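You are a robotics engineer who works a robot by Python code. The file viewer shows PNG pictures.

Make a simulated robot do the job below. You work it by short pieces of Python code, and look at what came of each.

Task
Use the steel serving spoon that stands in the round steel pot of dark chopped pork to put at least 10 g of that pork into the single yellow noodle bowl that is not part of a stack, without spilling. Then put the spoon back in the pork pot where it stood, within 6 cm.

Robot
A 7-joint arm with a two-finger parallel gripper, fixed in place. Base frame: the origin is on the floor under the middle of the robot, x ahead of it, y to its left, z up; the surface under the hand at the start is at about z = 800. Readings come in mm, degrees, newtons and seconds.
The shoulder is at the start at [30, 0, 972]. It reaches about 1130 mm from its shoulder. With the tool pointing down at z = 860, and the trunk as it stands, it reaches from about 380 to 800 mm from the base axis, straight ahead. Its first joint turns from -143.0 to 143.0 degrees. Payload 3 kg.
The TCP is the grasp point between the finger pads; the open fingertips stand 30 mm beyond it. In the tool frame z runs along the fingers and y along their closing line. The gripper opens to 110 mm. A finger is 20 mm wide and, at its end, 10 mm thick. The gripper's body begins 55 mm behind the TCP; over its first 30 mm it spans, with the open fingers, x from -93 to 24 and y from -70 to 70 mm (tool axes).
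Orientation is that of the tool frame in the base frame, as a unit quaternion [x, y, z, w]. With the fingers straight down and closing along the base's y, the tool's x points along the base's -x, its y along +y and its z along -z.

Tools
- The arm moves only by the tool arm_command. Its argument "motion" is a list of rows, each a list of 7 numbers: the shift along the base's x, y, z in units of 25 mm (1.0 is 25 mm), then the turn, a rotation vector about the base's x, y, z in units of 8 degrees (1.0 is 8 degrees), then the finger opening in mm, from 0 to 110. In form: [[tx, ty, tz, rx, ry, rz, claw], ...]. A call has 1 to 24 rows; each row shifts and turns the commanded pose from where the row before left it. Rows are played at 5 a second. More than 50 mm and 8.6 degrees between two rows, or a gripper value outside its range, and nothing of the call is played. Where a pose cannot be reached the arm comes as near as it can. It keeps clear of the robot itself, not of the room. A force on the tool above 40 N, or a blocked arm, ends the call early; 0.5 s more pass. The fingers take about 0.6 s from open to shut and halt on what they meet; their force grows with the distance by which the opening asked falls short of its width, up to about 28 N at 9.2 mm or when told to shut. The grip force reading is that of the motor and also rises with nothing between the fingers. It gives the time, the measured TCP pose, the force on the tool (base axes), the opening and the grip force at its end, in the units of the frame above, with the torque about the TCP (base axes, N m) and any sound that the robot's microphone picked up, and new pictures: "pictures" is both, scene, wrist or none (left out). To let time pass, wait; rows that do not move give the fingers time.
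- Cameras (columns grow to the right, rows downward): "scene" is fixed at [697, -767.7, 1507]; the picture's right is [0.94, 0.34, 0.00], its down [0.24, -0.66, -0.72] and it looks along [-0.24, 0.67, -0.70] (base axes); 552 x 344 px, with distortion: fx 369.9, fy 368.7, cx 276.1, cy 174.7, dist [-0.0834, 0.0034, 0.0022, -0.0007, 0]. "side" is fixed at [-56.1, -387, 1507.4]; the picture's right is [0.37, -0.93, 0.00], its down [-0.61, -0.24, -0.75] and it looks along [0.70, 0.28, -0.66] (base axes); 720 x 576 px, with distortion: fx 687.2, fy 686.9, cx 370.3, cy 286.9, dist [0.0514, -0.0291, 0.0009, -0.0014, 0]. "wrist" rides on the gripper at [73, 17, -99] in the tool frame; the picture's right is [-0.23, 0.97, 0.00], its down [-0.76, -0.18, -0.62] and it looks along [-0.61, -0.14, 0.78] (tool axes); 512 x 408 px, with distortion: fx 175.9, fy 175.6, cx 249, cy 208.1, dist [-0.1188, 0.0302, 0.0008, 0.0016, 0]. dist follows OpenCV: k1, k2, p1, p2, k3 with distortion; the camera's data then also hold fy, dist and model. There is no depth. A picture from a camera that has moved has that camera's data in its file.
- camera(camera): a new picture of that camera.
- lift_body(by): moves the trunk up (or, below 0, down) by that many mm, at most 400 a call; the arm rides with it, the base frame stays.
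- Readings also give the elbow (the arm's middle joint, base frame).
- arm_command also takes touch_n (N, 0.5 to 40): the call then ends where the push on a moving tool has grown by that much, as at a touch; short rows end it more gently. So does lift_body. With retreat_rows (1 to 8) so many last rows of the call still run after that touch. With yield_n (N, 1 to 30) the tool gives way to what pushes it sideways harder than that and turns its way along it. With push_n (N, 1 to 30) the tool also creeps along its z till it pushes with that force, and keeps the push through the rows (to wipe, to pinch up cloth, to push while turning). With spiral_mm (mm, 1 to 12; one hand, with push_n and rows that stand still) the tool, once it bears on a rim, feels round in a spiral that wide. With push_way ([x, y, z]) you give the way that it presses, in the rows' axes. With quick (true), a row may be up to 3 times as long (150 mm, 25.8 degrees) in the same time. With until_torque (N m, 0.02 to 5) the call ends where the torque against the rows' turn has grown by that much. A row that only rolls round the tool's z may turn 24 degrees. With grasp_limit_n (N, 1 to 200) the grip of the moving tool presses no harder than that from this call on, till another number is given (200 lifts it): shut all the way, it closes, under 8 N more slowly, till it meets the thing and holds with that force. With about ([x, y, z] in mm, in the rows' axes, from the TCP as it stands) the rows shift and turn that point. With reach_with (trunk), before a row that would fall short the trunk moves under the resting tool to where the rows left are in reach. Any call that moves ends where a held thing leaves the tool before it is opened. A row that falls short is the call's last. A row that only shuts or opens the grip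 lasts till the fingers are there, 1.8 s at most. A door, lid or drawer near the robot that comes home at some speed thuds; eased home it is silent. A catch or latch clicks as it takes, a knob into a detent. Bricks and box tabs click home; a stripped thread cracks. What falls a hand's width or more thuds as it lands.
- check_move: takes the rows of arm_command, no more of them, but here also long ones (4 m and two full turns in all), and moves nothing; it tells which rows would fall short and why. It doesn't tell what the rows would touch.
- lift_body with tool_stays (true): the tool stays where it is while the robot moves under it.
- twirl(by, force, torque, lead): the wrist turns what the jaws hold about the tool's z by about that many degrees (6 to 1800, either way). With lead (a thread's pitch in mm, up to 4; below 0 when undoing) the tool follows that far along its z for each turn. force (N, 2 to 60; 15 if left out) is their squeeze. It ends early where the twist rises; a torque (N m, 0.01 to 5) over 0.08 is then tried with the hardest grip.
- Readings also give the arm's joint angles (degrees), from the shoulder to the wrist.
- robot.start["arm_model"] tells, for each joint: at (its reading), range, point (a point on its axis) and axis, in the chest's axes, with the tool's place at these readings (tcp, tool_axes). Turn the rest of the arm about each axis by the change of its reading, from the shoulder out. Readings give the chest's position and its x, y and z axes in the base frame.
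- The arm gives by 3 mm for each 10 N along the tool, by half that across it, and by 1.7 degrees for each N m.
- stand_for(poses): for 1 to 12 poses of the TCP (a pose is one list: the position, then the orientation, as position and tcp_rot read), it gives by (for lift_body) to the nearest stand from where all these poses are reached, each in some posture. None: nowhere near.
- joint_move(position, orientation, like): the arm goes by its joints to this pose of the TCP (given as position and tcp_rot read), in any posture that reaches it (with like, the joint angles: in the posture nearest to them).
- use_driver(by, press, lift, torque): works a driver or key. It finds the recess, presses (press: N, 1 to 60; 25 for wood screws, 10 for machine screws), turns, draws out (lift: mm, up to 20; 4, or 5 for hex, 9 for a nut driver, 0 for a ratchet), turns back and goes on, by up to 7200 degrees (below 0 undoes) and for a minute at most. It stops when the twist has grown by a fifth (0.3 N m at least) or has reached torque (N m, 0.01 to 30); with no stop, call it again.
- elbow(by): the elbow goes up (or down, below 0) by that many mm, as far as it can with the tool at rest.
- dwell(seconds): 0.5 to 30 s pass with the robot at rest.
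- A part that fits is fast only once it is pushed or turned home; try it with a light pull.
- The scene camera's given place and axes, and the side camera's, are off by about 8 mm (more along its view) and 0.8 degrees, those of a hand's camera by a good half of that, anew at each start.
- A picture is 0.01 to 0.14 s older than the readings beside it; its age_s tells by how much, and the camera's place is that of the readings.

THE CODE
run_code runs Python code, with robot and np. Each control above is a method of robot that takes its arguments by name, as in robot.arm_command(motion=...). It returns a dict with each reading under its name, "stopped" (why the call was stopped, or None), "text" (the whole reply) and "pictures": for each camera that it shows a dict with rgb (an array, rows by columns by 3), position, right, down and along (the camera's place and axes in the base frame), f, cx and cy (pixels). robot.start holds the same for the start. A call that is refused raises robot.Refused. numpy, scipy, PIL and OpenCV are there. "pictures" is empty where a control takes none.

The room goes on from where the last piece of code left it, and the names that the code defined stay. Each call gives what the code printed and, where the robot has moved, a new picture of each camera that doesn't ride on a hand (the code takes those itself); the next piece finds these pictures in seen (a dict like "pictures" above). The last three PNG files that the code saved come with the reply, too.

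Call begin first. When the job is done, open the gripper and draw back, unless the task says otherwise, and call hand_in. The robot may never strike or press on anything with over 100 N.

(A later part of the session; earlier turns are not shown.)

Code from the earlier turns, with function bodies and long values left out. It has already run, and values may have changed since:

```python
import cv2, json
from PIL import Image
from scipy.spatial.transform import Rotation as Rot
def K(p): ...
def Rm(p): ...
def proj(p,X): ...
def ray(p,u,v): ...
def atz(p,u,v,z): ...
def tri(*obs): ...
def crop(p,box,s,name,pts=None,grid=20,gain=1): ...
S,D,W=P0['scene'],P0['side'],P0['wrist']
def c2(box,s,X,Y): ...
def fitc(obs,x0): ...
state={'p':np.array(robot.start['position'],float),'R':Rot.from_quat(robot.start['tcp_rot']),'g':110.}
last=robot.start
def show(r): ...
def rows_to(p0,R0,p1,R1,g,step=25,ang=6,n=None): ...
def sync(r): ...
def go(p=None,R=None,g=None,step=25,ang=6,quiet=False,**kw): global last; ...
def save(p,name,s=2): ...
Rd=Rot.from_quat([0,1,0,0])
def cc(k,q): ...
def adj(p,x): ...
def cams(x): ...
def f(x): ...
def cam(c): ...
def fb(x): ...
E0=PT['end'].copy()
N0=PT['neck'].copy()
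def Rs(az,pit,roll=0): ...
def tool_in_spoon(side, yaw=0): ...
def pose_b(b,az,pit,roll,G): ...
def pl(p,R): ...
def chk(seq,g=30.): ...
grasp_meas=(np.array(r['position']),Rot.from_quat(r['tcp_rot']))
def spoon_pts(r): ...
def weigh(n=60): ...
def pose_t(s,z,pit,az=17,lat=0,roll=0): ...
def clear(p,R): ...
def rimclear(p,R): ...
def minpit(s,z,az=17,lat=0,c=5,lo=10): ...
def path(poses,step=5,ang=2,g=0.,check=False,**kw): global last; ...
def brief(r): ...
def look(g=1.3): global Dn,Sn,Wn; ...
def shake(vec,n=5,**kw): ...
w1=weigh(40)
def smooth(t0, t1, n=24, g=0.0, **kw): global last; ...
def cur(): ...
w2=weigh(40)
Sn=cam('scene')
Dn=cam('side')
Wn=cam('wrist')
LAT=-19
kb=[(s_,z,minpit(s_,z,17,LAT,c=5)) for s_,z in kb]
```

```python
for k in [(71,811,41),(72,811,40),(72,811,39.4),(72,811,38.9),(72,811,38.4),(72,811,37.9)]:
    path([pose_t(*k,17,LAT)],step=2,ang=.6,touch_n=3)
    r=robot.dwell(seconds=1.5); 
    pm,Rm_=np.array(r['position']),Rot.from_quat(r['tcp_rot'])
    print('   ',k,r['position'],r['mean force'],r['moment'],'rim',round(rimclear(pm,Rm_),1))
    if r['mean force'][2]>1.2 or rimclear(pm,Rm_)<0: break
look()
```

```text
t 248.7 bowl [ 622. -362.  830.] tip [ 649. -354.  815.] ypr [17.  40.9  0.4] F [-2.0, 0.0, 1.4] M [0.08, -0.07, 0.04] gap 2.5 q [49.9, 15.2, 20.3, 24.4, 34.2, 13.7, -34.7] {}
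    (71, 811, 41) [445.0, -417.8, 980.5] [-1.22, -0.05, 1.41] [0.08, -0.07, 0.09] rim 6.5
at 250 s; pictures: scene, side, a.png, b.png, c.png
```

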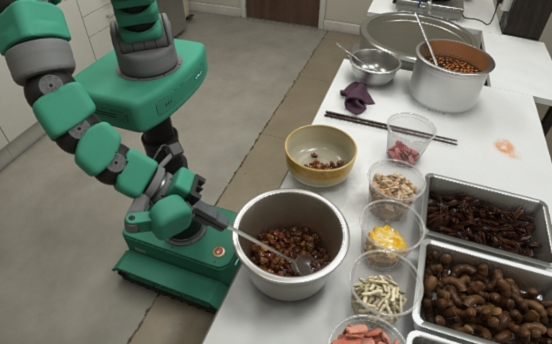

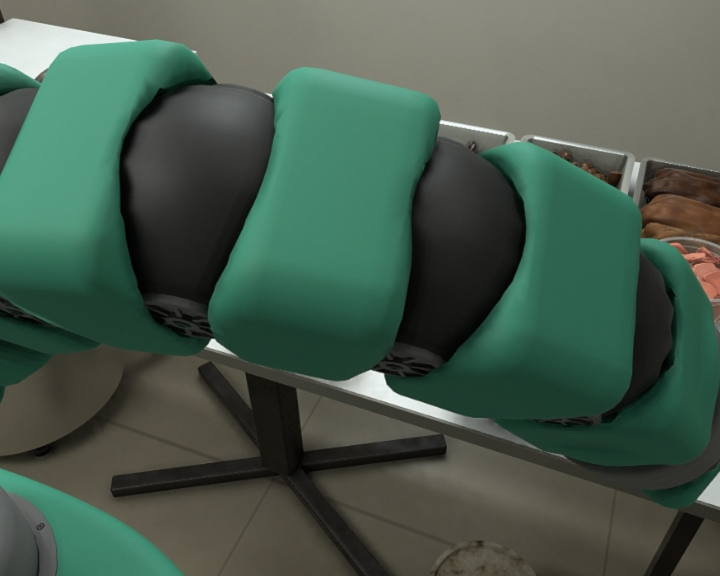

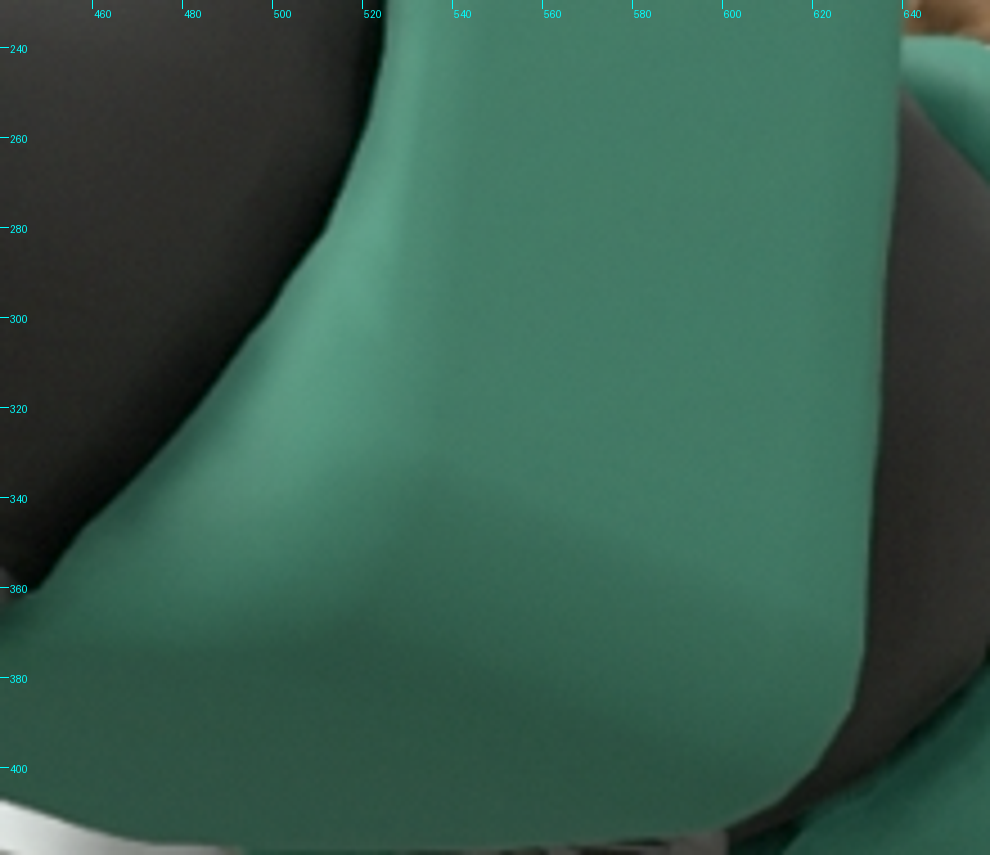

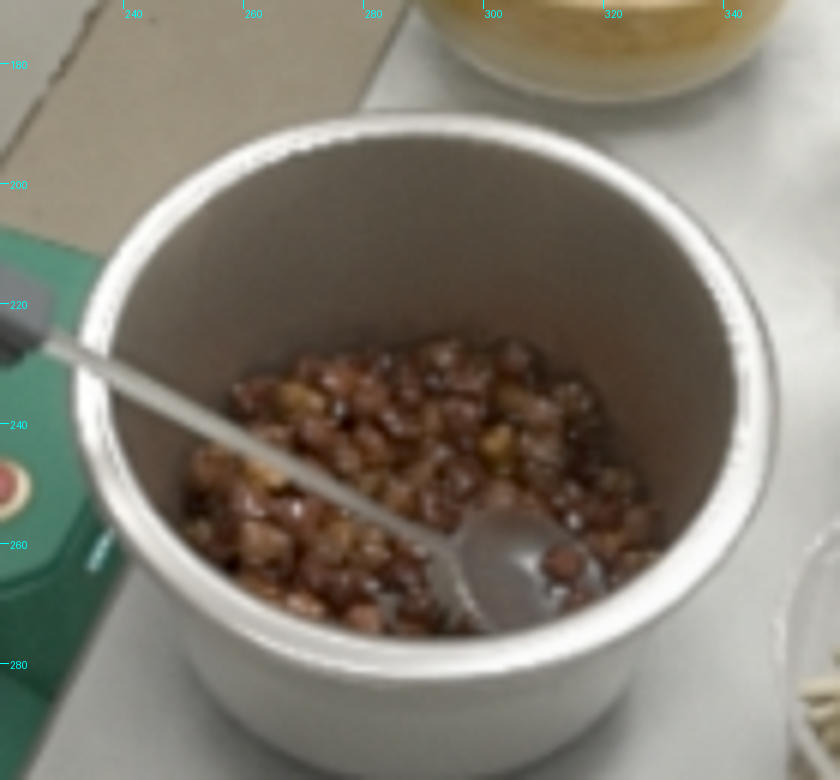

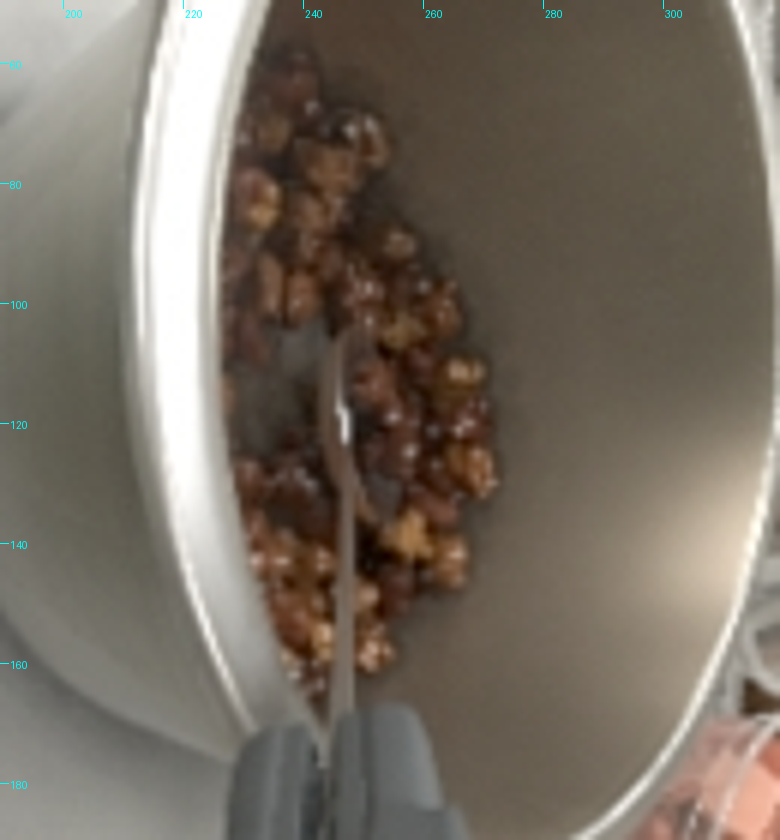

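```python
for k in [(69.5,812.5,39.8),(69.5,812.5,39.2),(69.5,812.5,38.7),(69.5,812.5,38.3),(69.5,812.5,37.9)]:
    path([pose_t(*k,17,LAT)],step=2,ang=.6,touch_n=3)
    r=robot.dwell(seconds=1.5); 
    pm,Rm_=np.array(r['position']),Rot.from_quat(r['tcp_rot']); fn=np.dot(r['mean force'],Rs(17,39).apply([0,0,1]))
    print('   ',k,r['position'],r['mean force'],r['moment'],'normal',round(fn,2),'rim',round(rimclear(pm,Rm_),1))
    if fn>1.2 or rimclear(pm,Rm_)<0: break
Sn=cam('scene'); Wn=cam('wrist'); crop(Sn,(190,170,360,300),6,'b.png',gain=1.3); crop(Wn,(190,70,320,220),6,'c.png',gain=1.3)
```

```text
t 254.9 bowl [ 620. -365.  831.] tip [ 648. -356.  816.] ypr [16.9 39.6  0.1] F [-0.7, -0.1, 1.1] M [0.1, -0.12, 0.03] gap 2.5 q [50.0, 15.4, 21.3, 24.3, 33.7, 14.0, -36.2] {}
    (69.5, 812.5, 39.8) [440.0, -420.0, 977.0] [-0.59, 0.18, 1.13] [0.04, -0.14, 0.03] normal 0.56 rim 1.7
t 257.3 bowl [ 621. -363.  831.] tip [ 649. -354.  816.] ypr [16.9 39.1  0.3] F [0.2, -1.5, 0.7] M [0.03, -0.16, 0.01] gap 2.5 q [50.0, 15.5, 21.8, 24.2, 33.5, 14.1, -36.9] {}
    (69.5, 812.5, 39.2) [439.5, -419.2, 974.9] [-0.49, -0.21, 1.07] [0.07, -0.07, 0.01] normal 0.5 rim 0.9
clock: 259.9
position: [439.4, -419.3, 974.5]
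tcp_rot: [0.538, 0.723, 0.349, 0.256]
wrist_force: [0.3, 0.2, 2.4]
moment: [0.03, -0.15, 0.01]
finger_gap: 2.5
grip_force: 28.3
joint angles: [49.9, 15.6, 22.0, 24.2, 33.5, 14.2, -37.1]
elbow: [139.2, -392.3, 1311.5]
joints allow a turn about the tool's z of: [220.0, -150.0]
trunk travel left (down, up): [-387.0, 103.0]
chest position: [-0.0, -0.3, 1091.9]
chest axes: [[1.0, 0.0, -0.0002], [0.0, 1.0, 0.0], [0.0002, 0.0, 1.0]]
stopped in row 1: the force on the tool changed by as much as was asked; the commanded pose now lies on the row's line, as far along as the tool got
    (69.5, 812.5, 38.7) [439.4, -419.3, 974.5] [0.74, 0.2, 1.59] [0.09, -0.15, 0.01] normal 1.72 rim 1.0
at 261 s; pictures: scene, side, b.png, c.png
```

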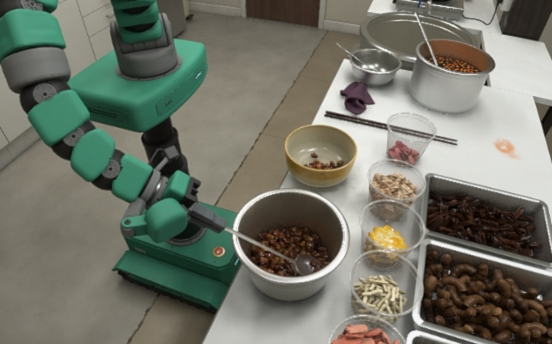

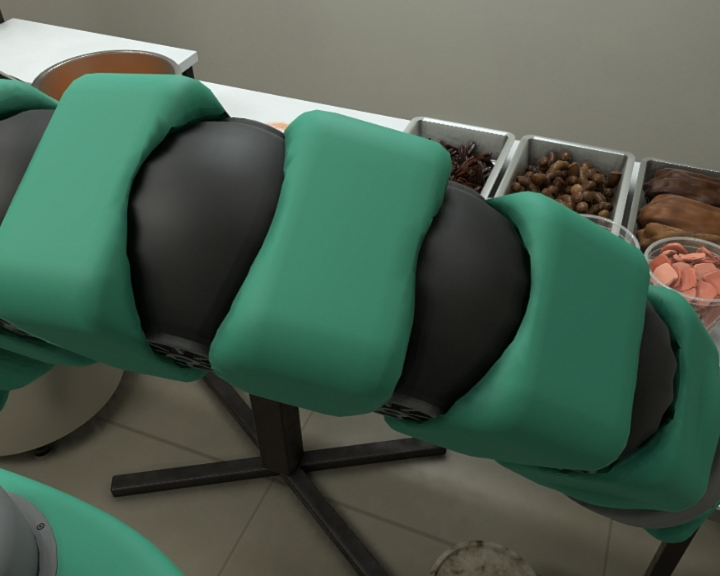

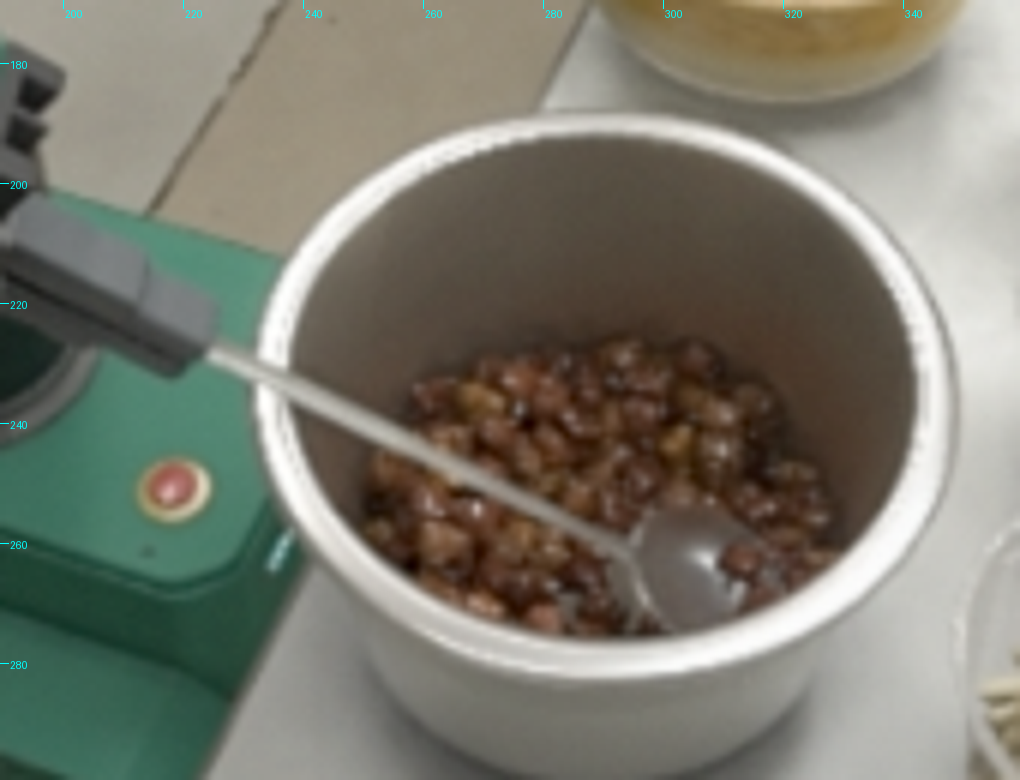

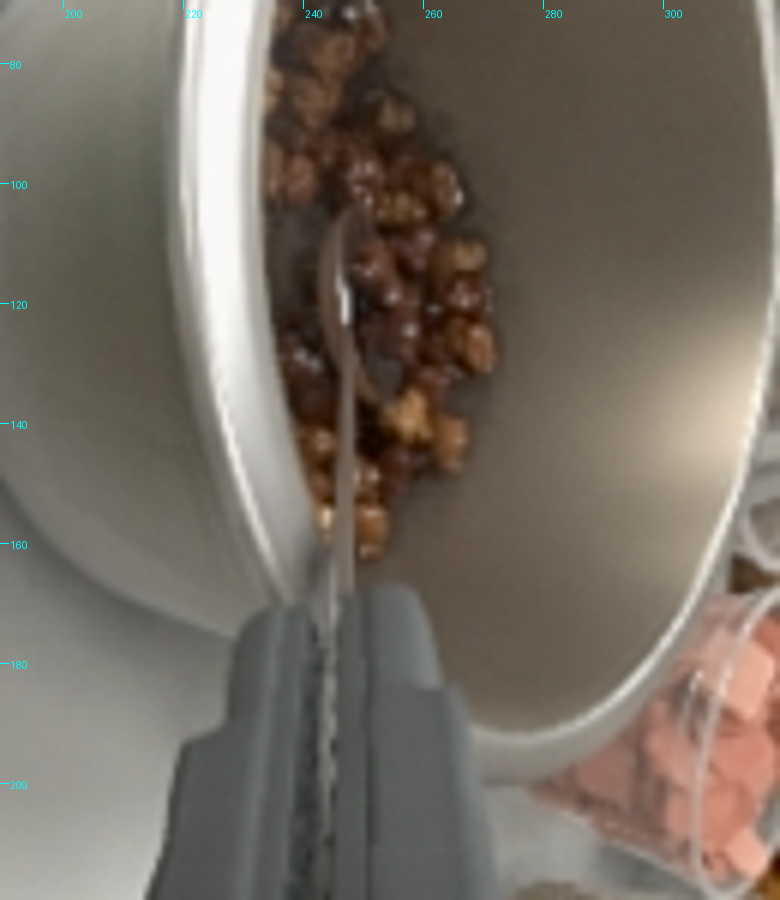

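```python
r=robot.arm_command(motion=[[0,0,0,0,0,0,float(g)] for g in (5,9,14,19,24,24)]); state['g']=24.; show(r)
r=robot.dwell(seconds=1.5); show(r)
Sn=cam('scene'); Wn=cam('wrist'); crop(Sn,(170,170,360,300),5.5,'b.png',gain=1.3); crop(Wn,(180,80,320,250),5,'c.png',gain=1.3)
```

```text
{'stopped': None, 'clock': 266.6, 'position': [439.3, -419.0, 974.6], 'tcp_rot': [0.539, 0.725, 0.347, 0.254], 'wrist_force': [-0.7, -0.2, 0.1], 'moment': [-0.01, -0.03, 0.0], 'finger_gap': 24.2, 'grip_force': 0.0, 'joint angles': [50.0, 15.5, 21.7, 24.3, 33.4, 14.1, -36.7], 'elbow': [137.8, -392.0, 1310.8]}
{'mean force': [-0.07, 0.0, 0.2], "joints allow a turn about the tool's z of": [220.0, -150.0]}
{'stopped': None, 'clock': 268.2, 'position': [439.3, -419.0, 974.5], 'tcp_rot': [0.539, 0.725, 0.347, 0.254], 'wrist_force': [0.5, 0.1, 0.8], 'moment': [-0.04, 0.0, 0.01], 'finger_gap': 24.2, 'grip_force': 0.0, 'joint angles': [50.0, 15.5, 21.7, 24.2, 33.4, 14.1, -36.7], 'elbow': [137.8, -392.0, 1310.8]}
{'mean force': [-0.05, -0.1, 0.08]}
at 268 s; pictures: scene, side, b.png, c.png
```

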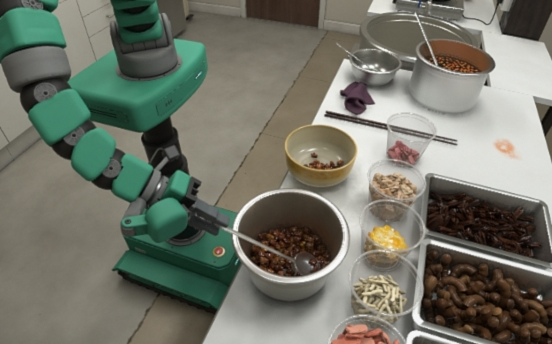

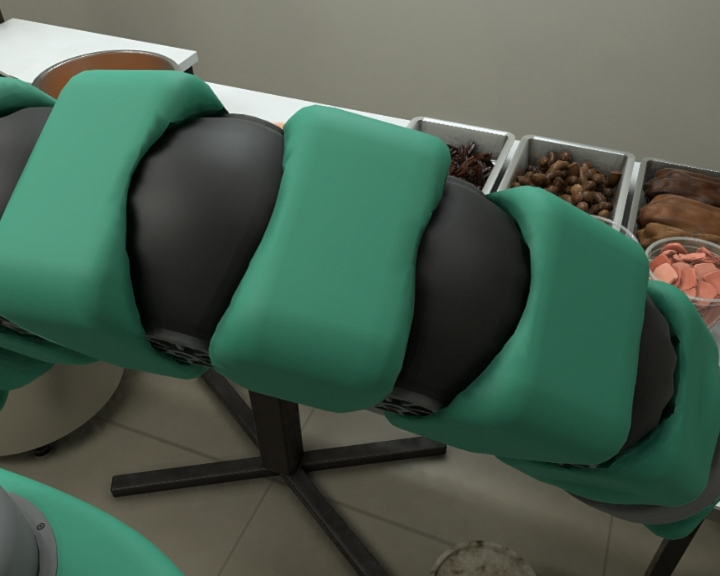

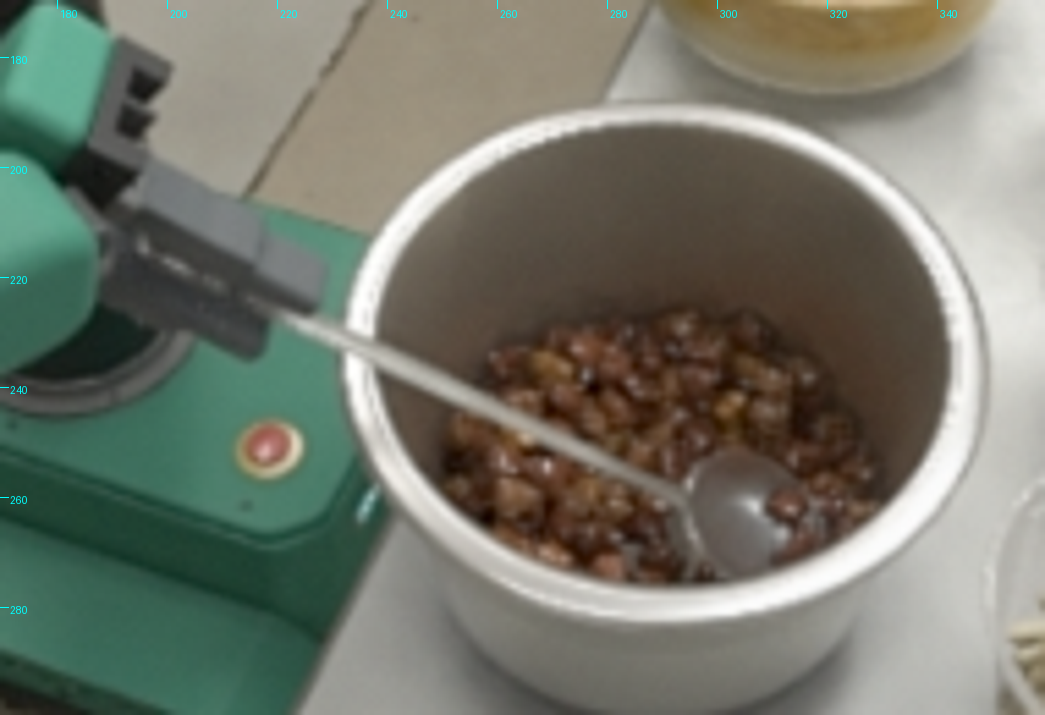

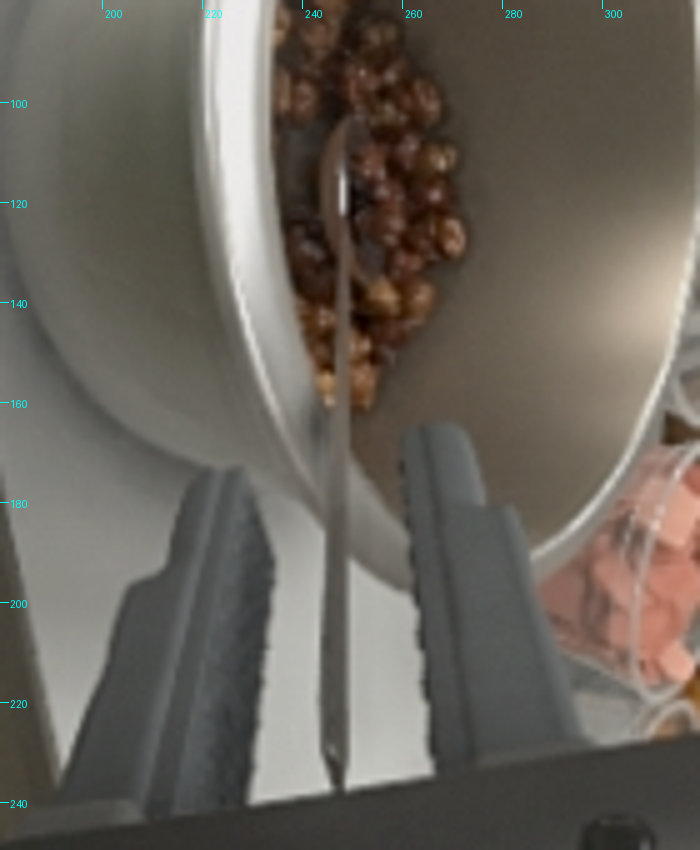

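```python
hz=state['R'].apply([0,0,1])
go(state['p']-75*hz,step=6,quiet=True)
go(state['p']-35*hz+[0,0,10],step=12,quiet=True)
go(state['p']+[0,0,60],g=60,step=15,quiet=True)
go([450,-400,1120],Rot.from_euler('z',-73,degrees=True)*Rd,g=110,quiet=True)
go([540,-370,1090],Rd,quiet=True); Wf1=cam('wrist')
go([570,-190,1090],Rd,quiet=True); Wf2=cam('wrist')
go([516.8,-190.8,1100],Rd)
robot.dwell(seconds=3)
Sf=cam('scene'); Df=cam('side')
save(Wf1,'a.png',2.2); save(Wf2,'b.png',2.2); save(Df,'c.png',2)
```

```text
{'stopped': None, 'clock': 283.8, 'position': [516.8, -191.1, 1098.6], 'tcp_rot': [-0.003, 1.0, -0.001, 0.003], 'wrist_force': [0.1, -0.9, -0.1], 'moment': [0.0, 0.02, 0.03], 'finger_gap': 109.9, 'grip_force': 0.0, 'joint angles': [42.0, 7.4, -18.9, 20.5, 36.4, 24.6, -37.5], 'elbow': [344.3, -61.2, 1443.7]}
{"joints allow a turn about the tool's z of": [210.0, -160.0]}
at 287 s; pictures: scene, side, a.png, b.png, c.png
```

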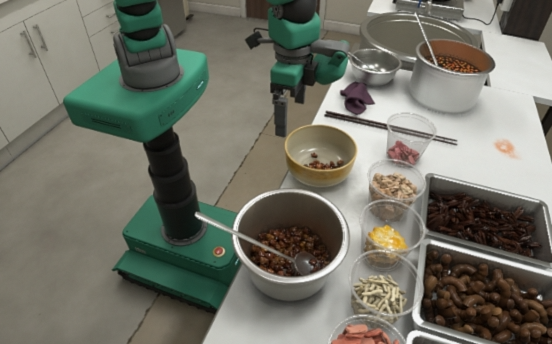

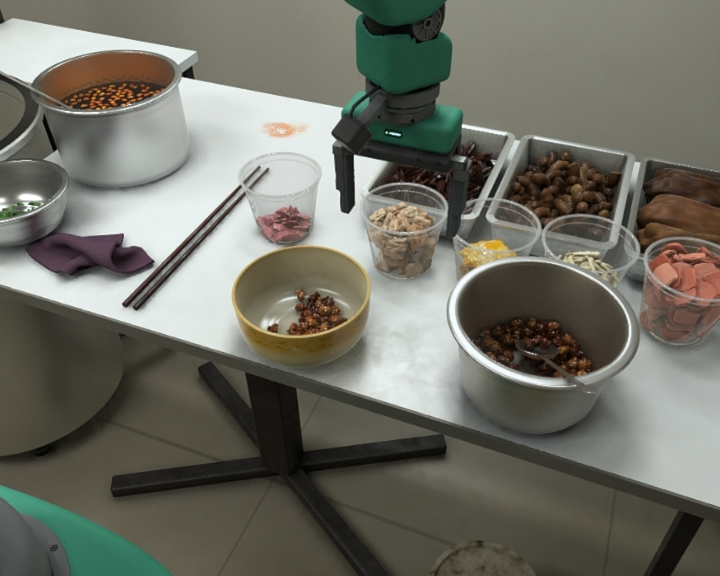

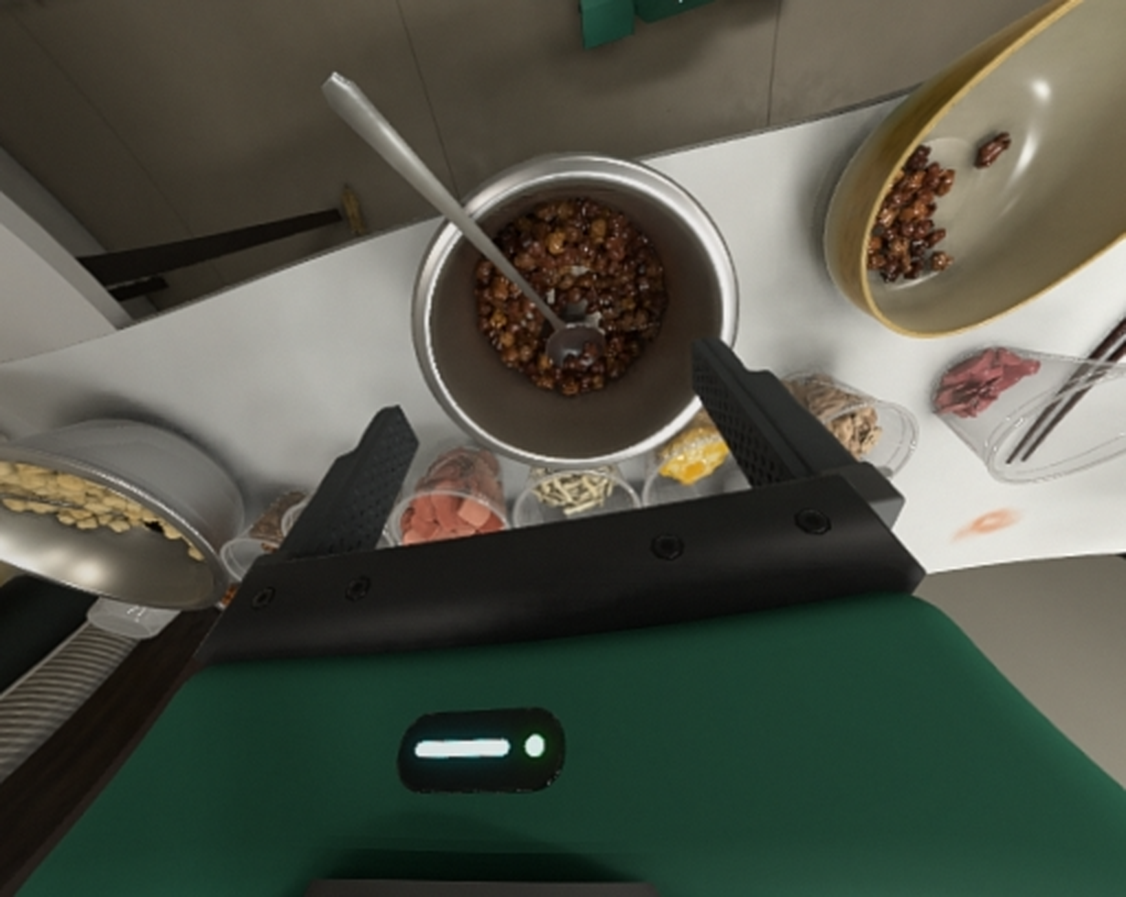

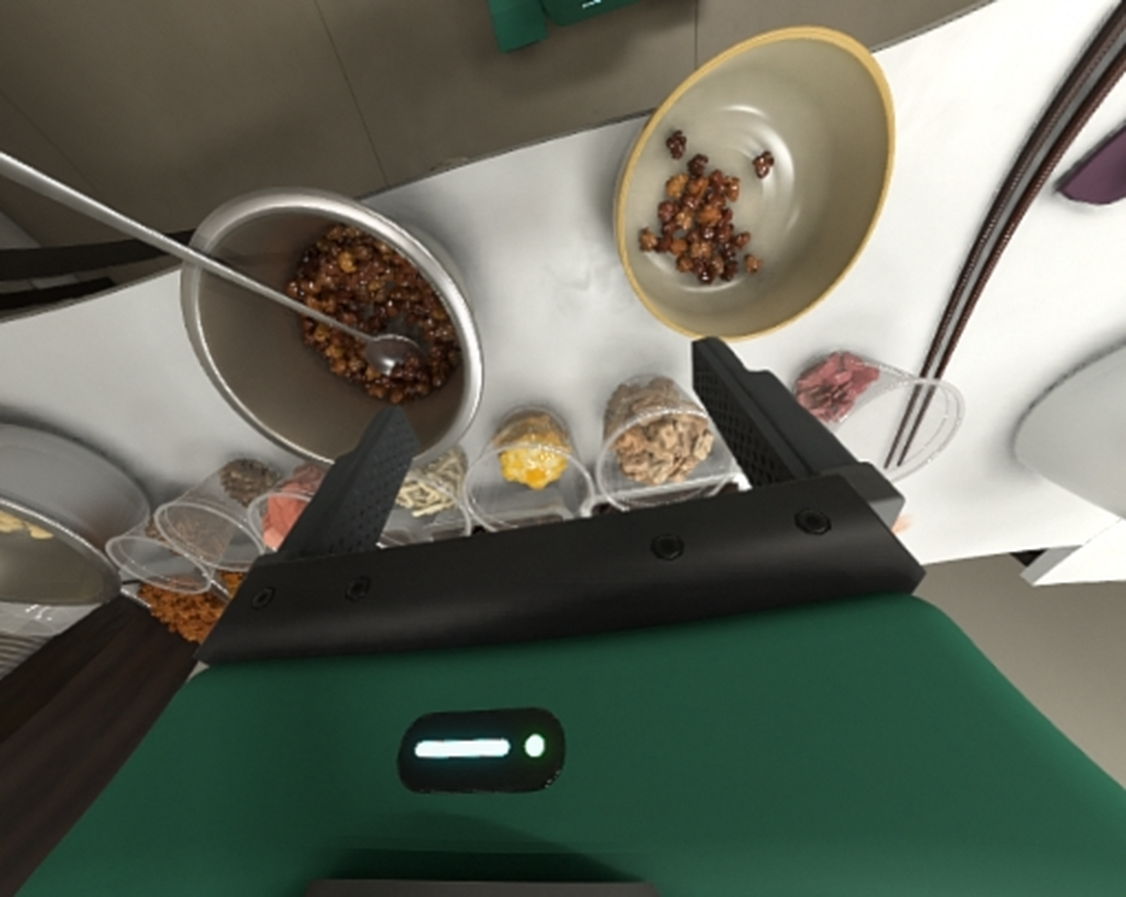

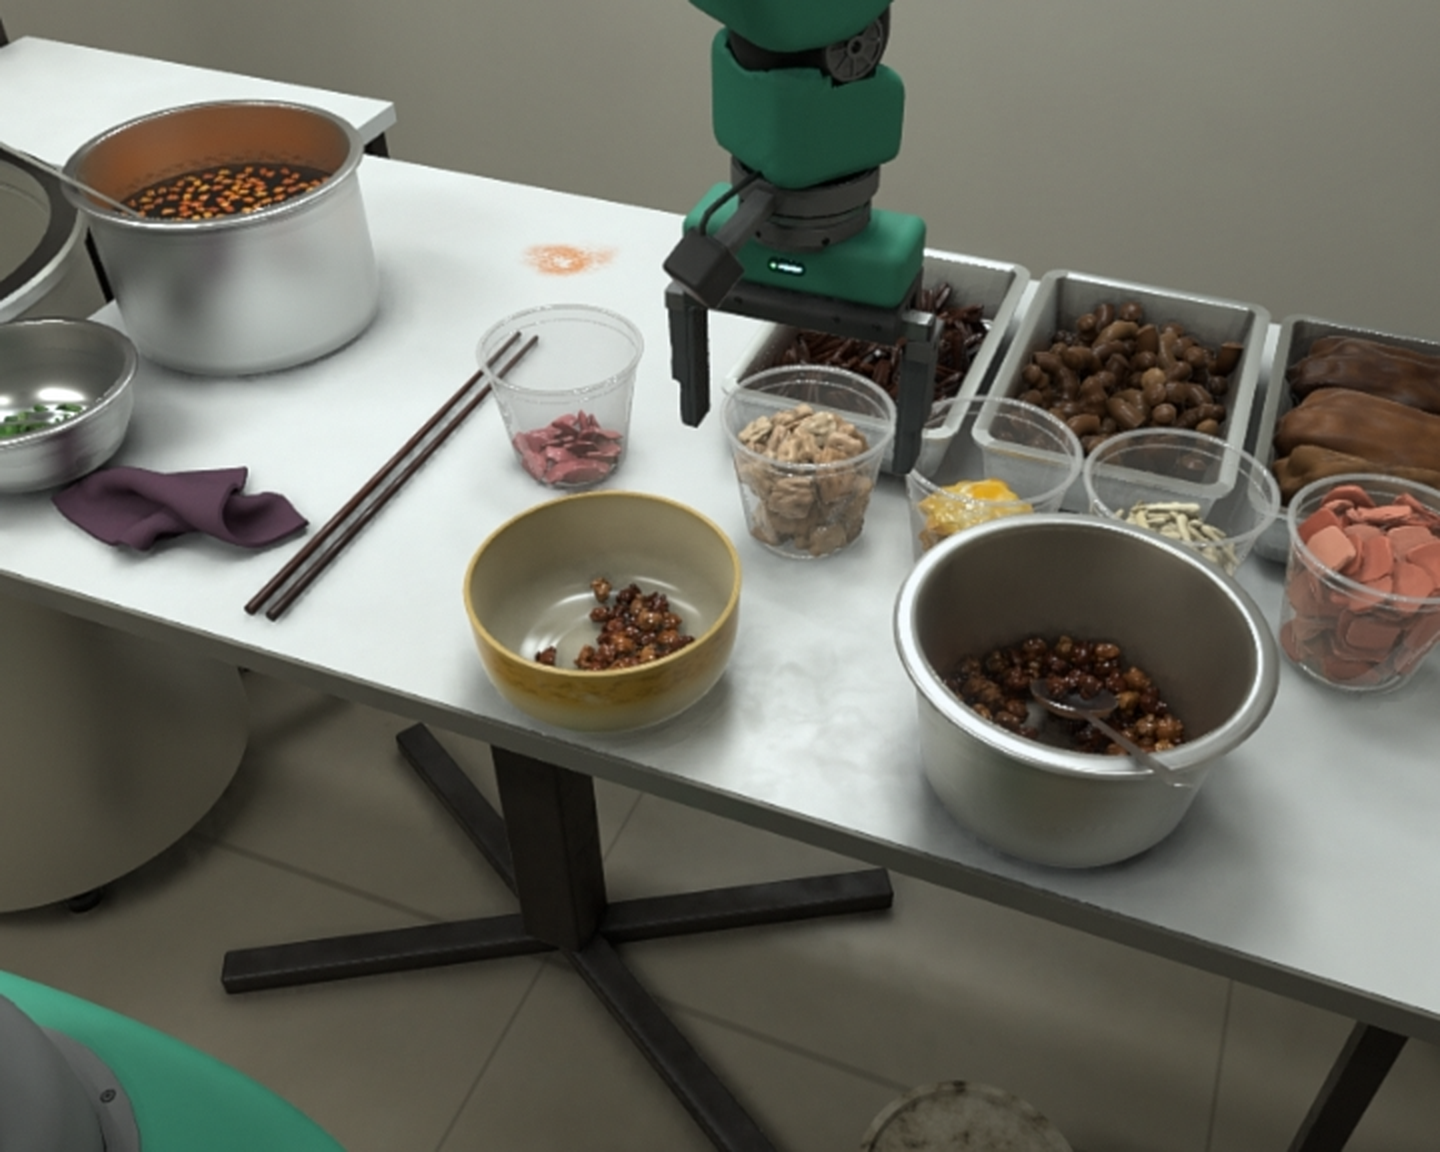

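```python
e,res=tri((Sf,196,213.5),(Df,1184/2-.25,785/2-.25),(Wf1,329/2.2-.27,79/2.2-.27)); print('handle end',e,res,'offset',np.linalg.norm(e-E0))
n_,res=tri((Df,1088/2-.25,716/2-.25),(Wf1,560/2.2-.27,327/2.2-.27)); print('neck',n_,res,'offset',np.linalg.norm(n_-N0))
def df(a,b): return np.clip(cv2.GaussianBlur(np.abs(a['rgb'].astype(float)-b['rgb']).max(2),(0,0),.8)*4,0,255).astype(np.uint8)
Image.fromarray(df(Df,D)).save('a.png'); Image.fromarray(df(Sf,S)).resize((1104,688)).save('b.png')
```

```text
handle end [ 417.4  -426.77  990.98] [1.4, 1.1, 1.1] offset 12.035228899123158
neck [ 590.9  -370.81  840.61] [2.1, 2.1] offset 12.3088387399646
at 287 s; pictures: a.png, b.png
```

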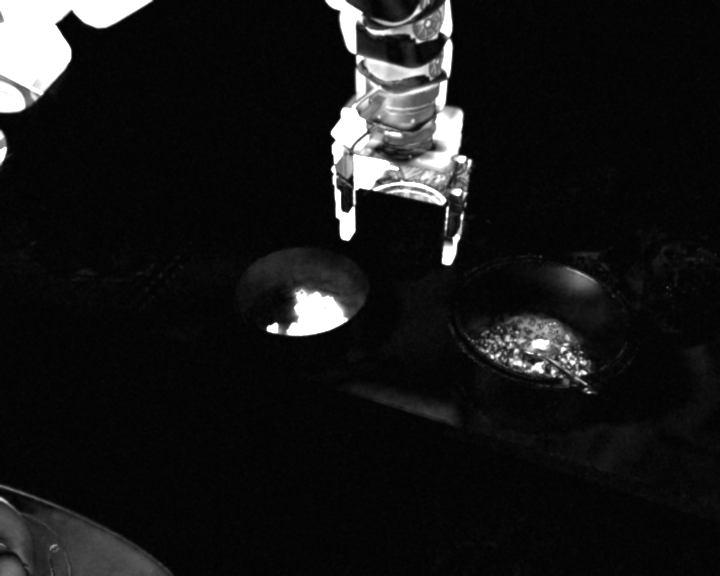

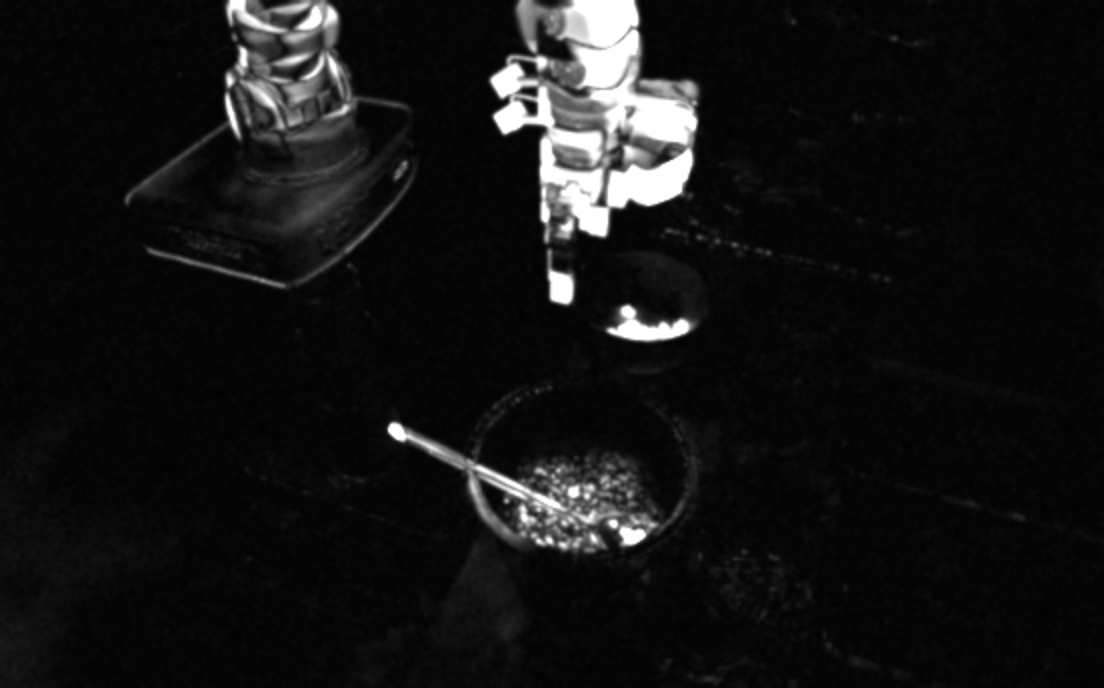

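Request:
hand_in()

```text
Handed in.
```

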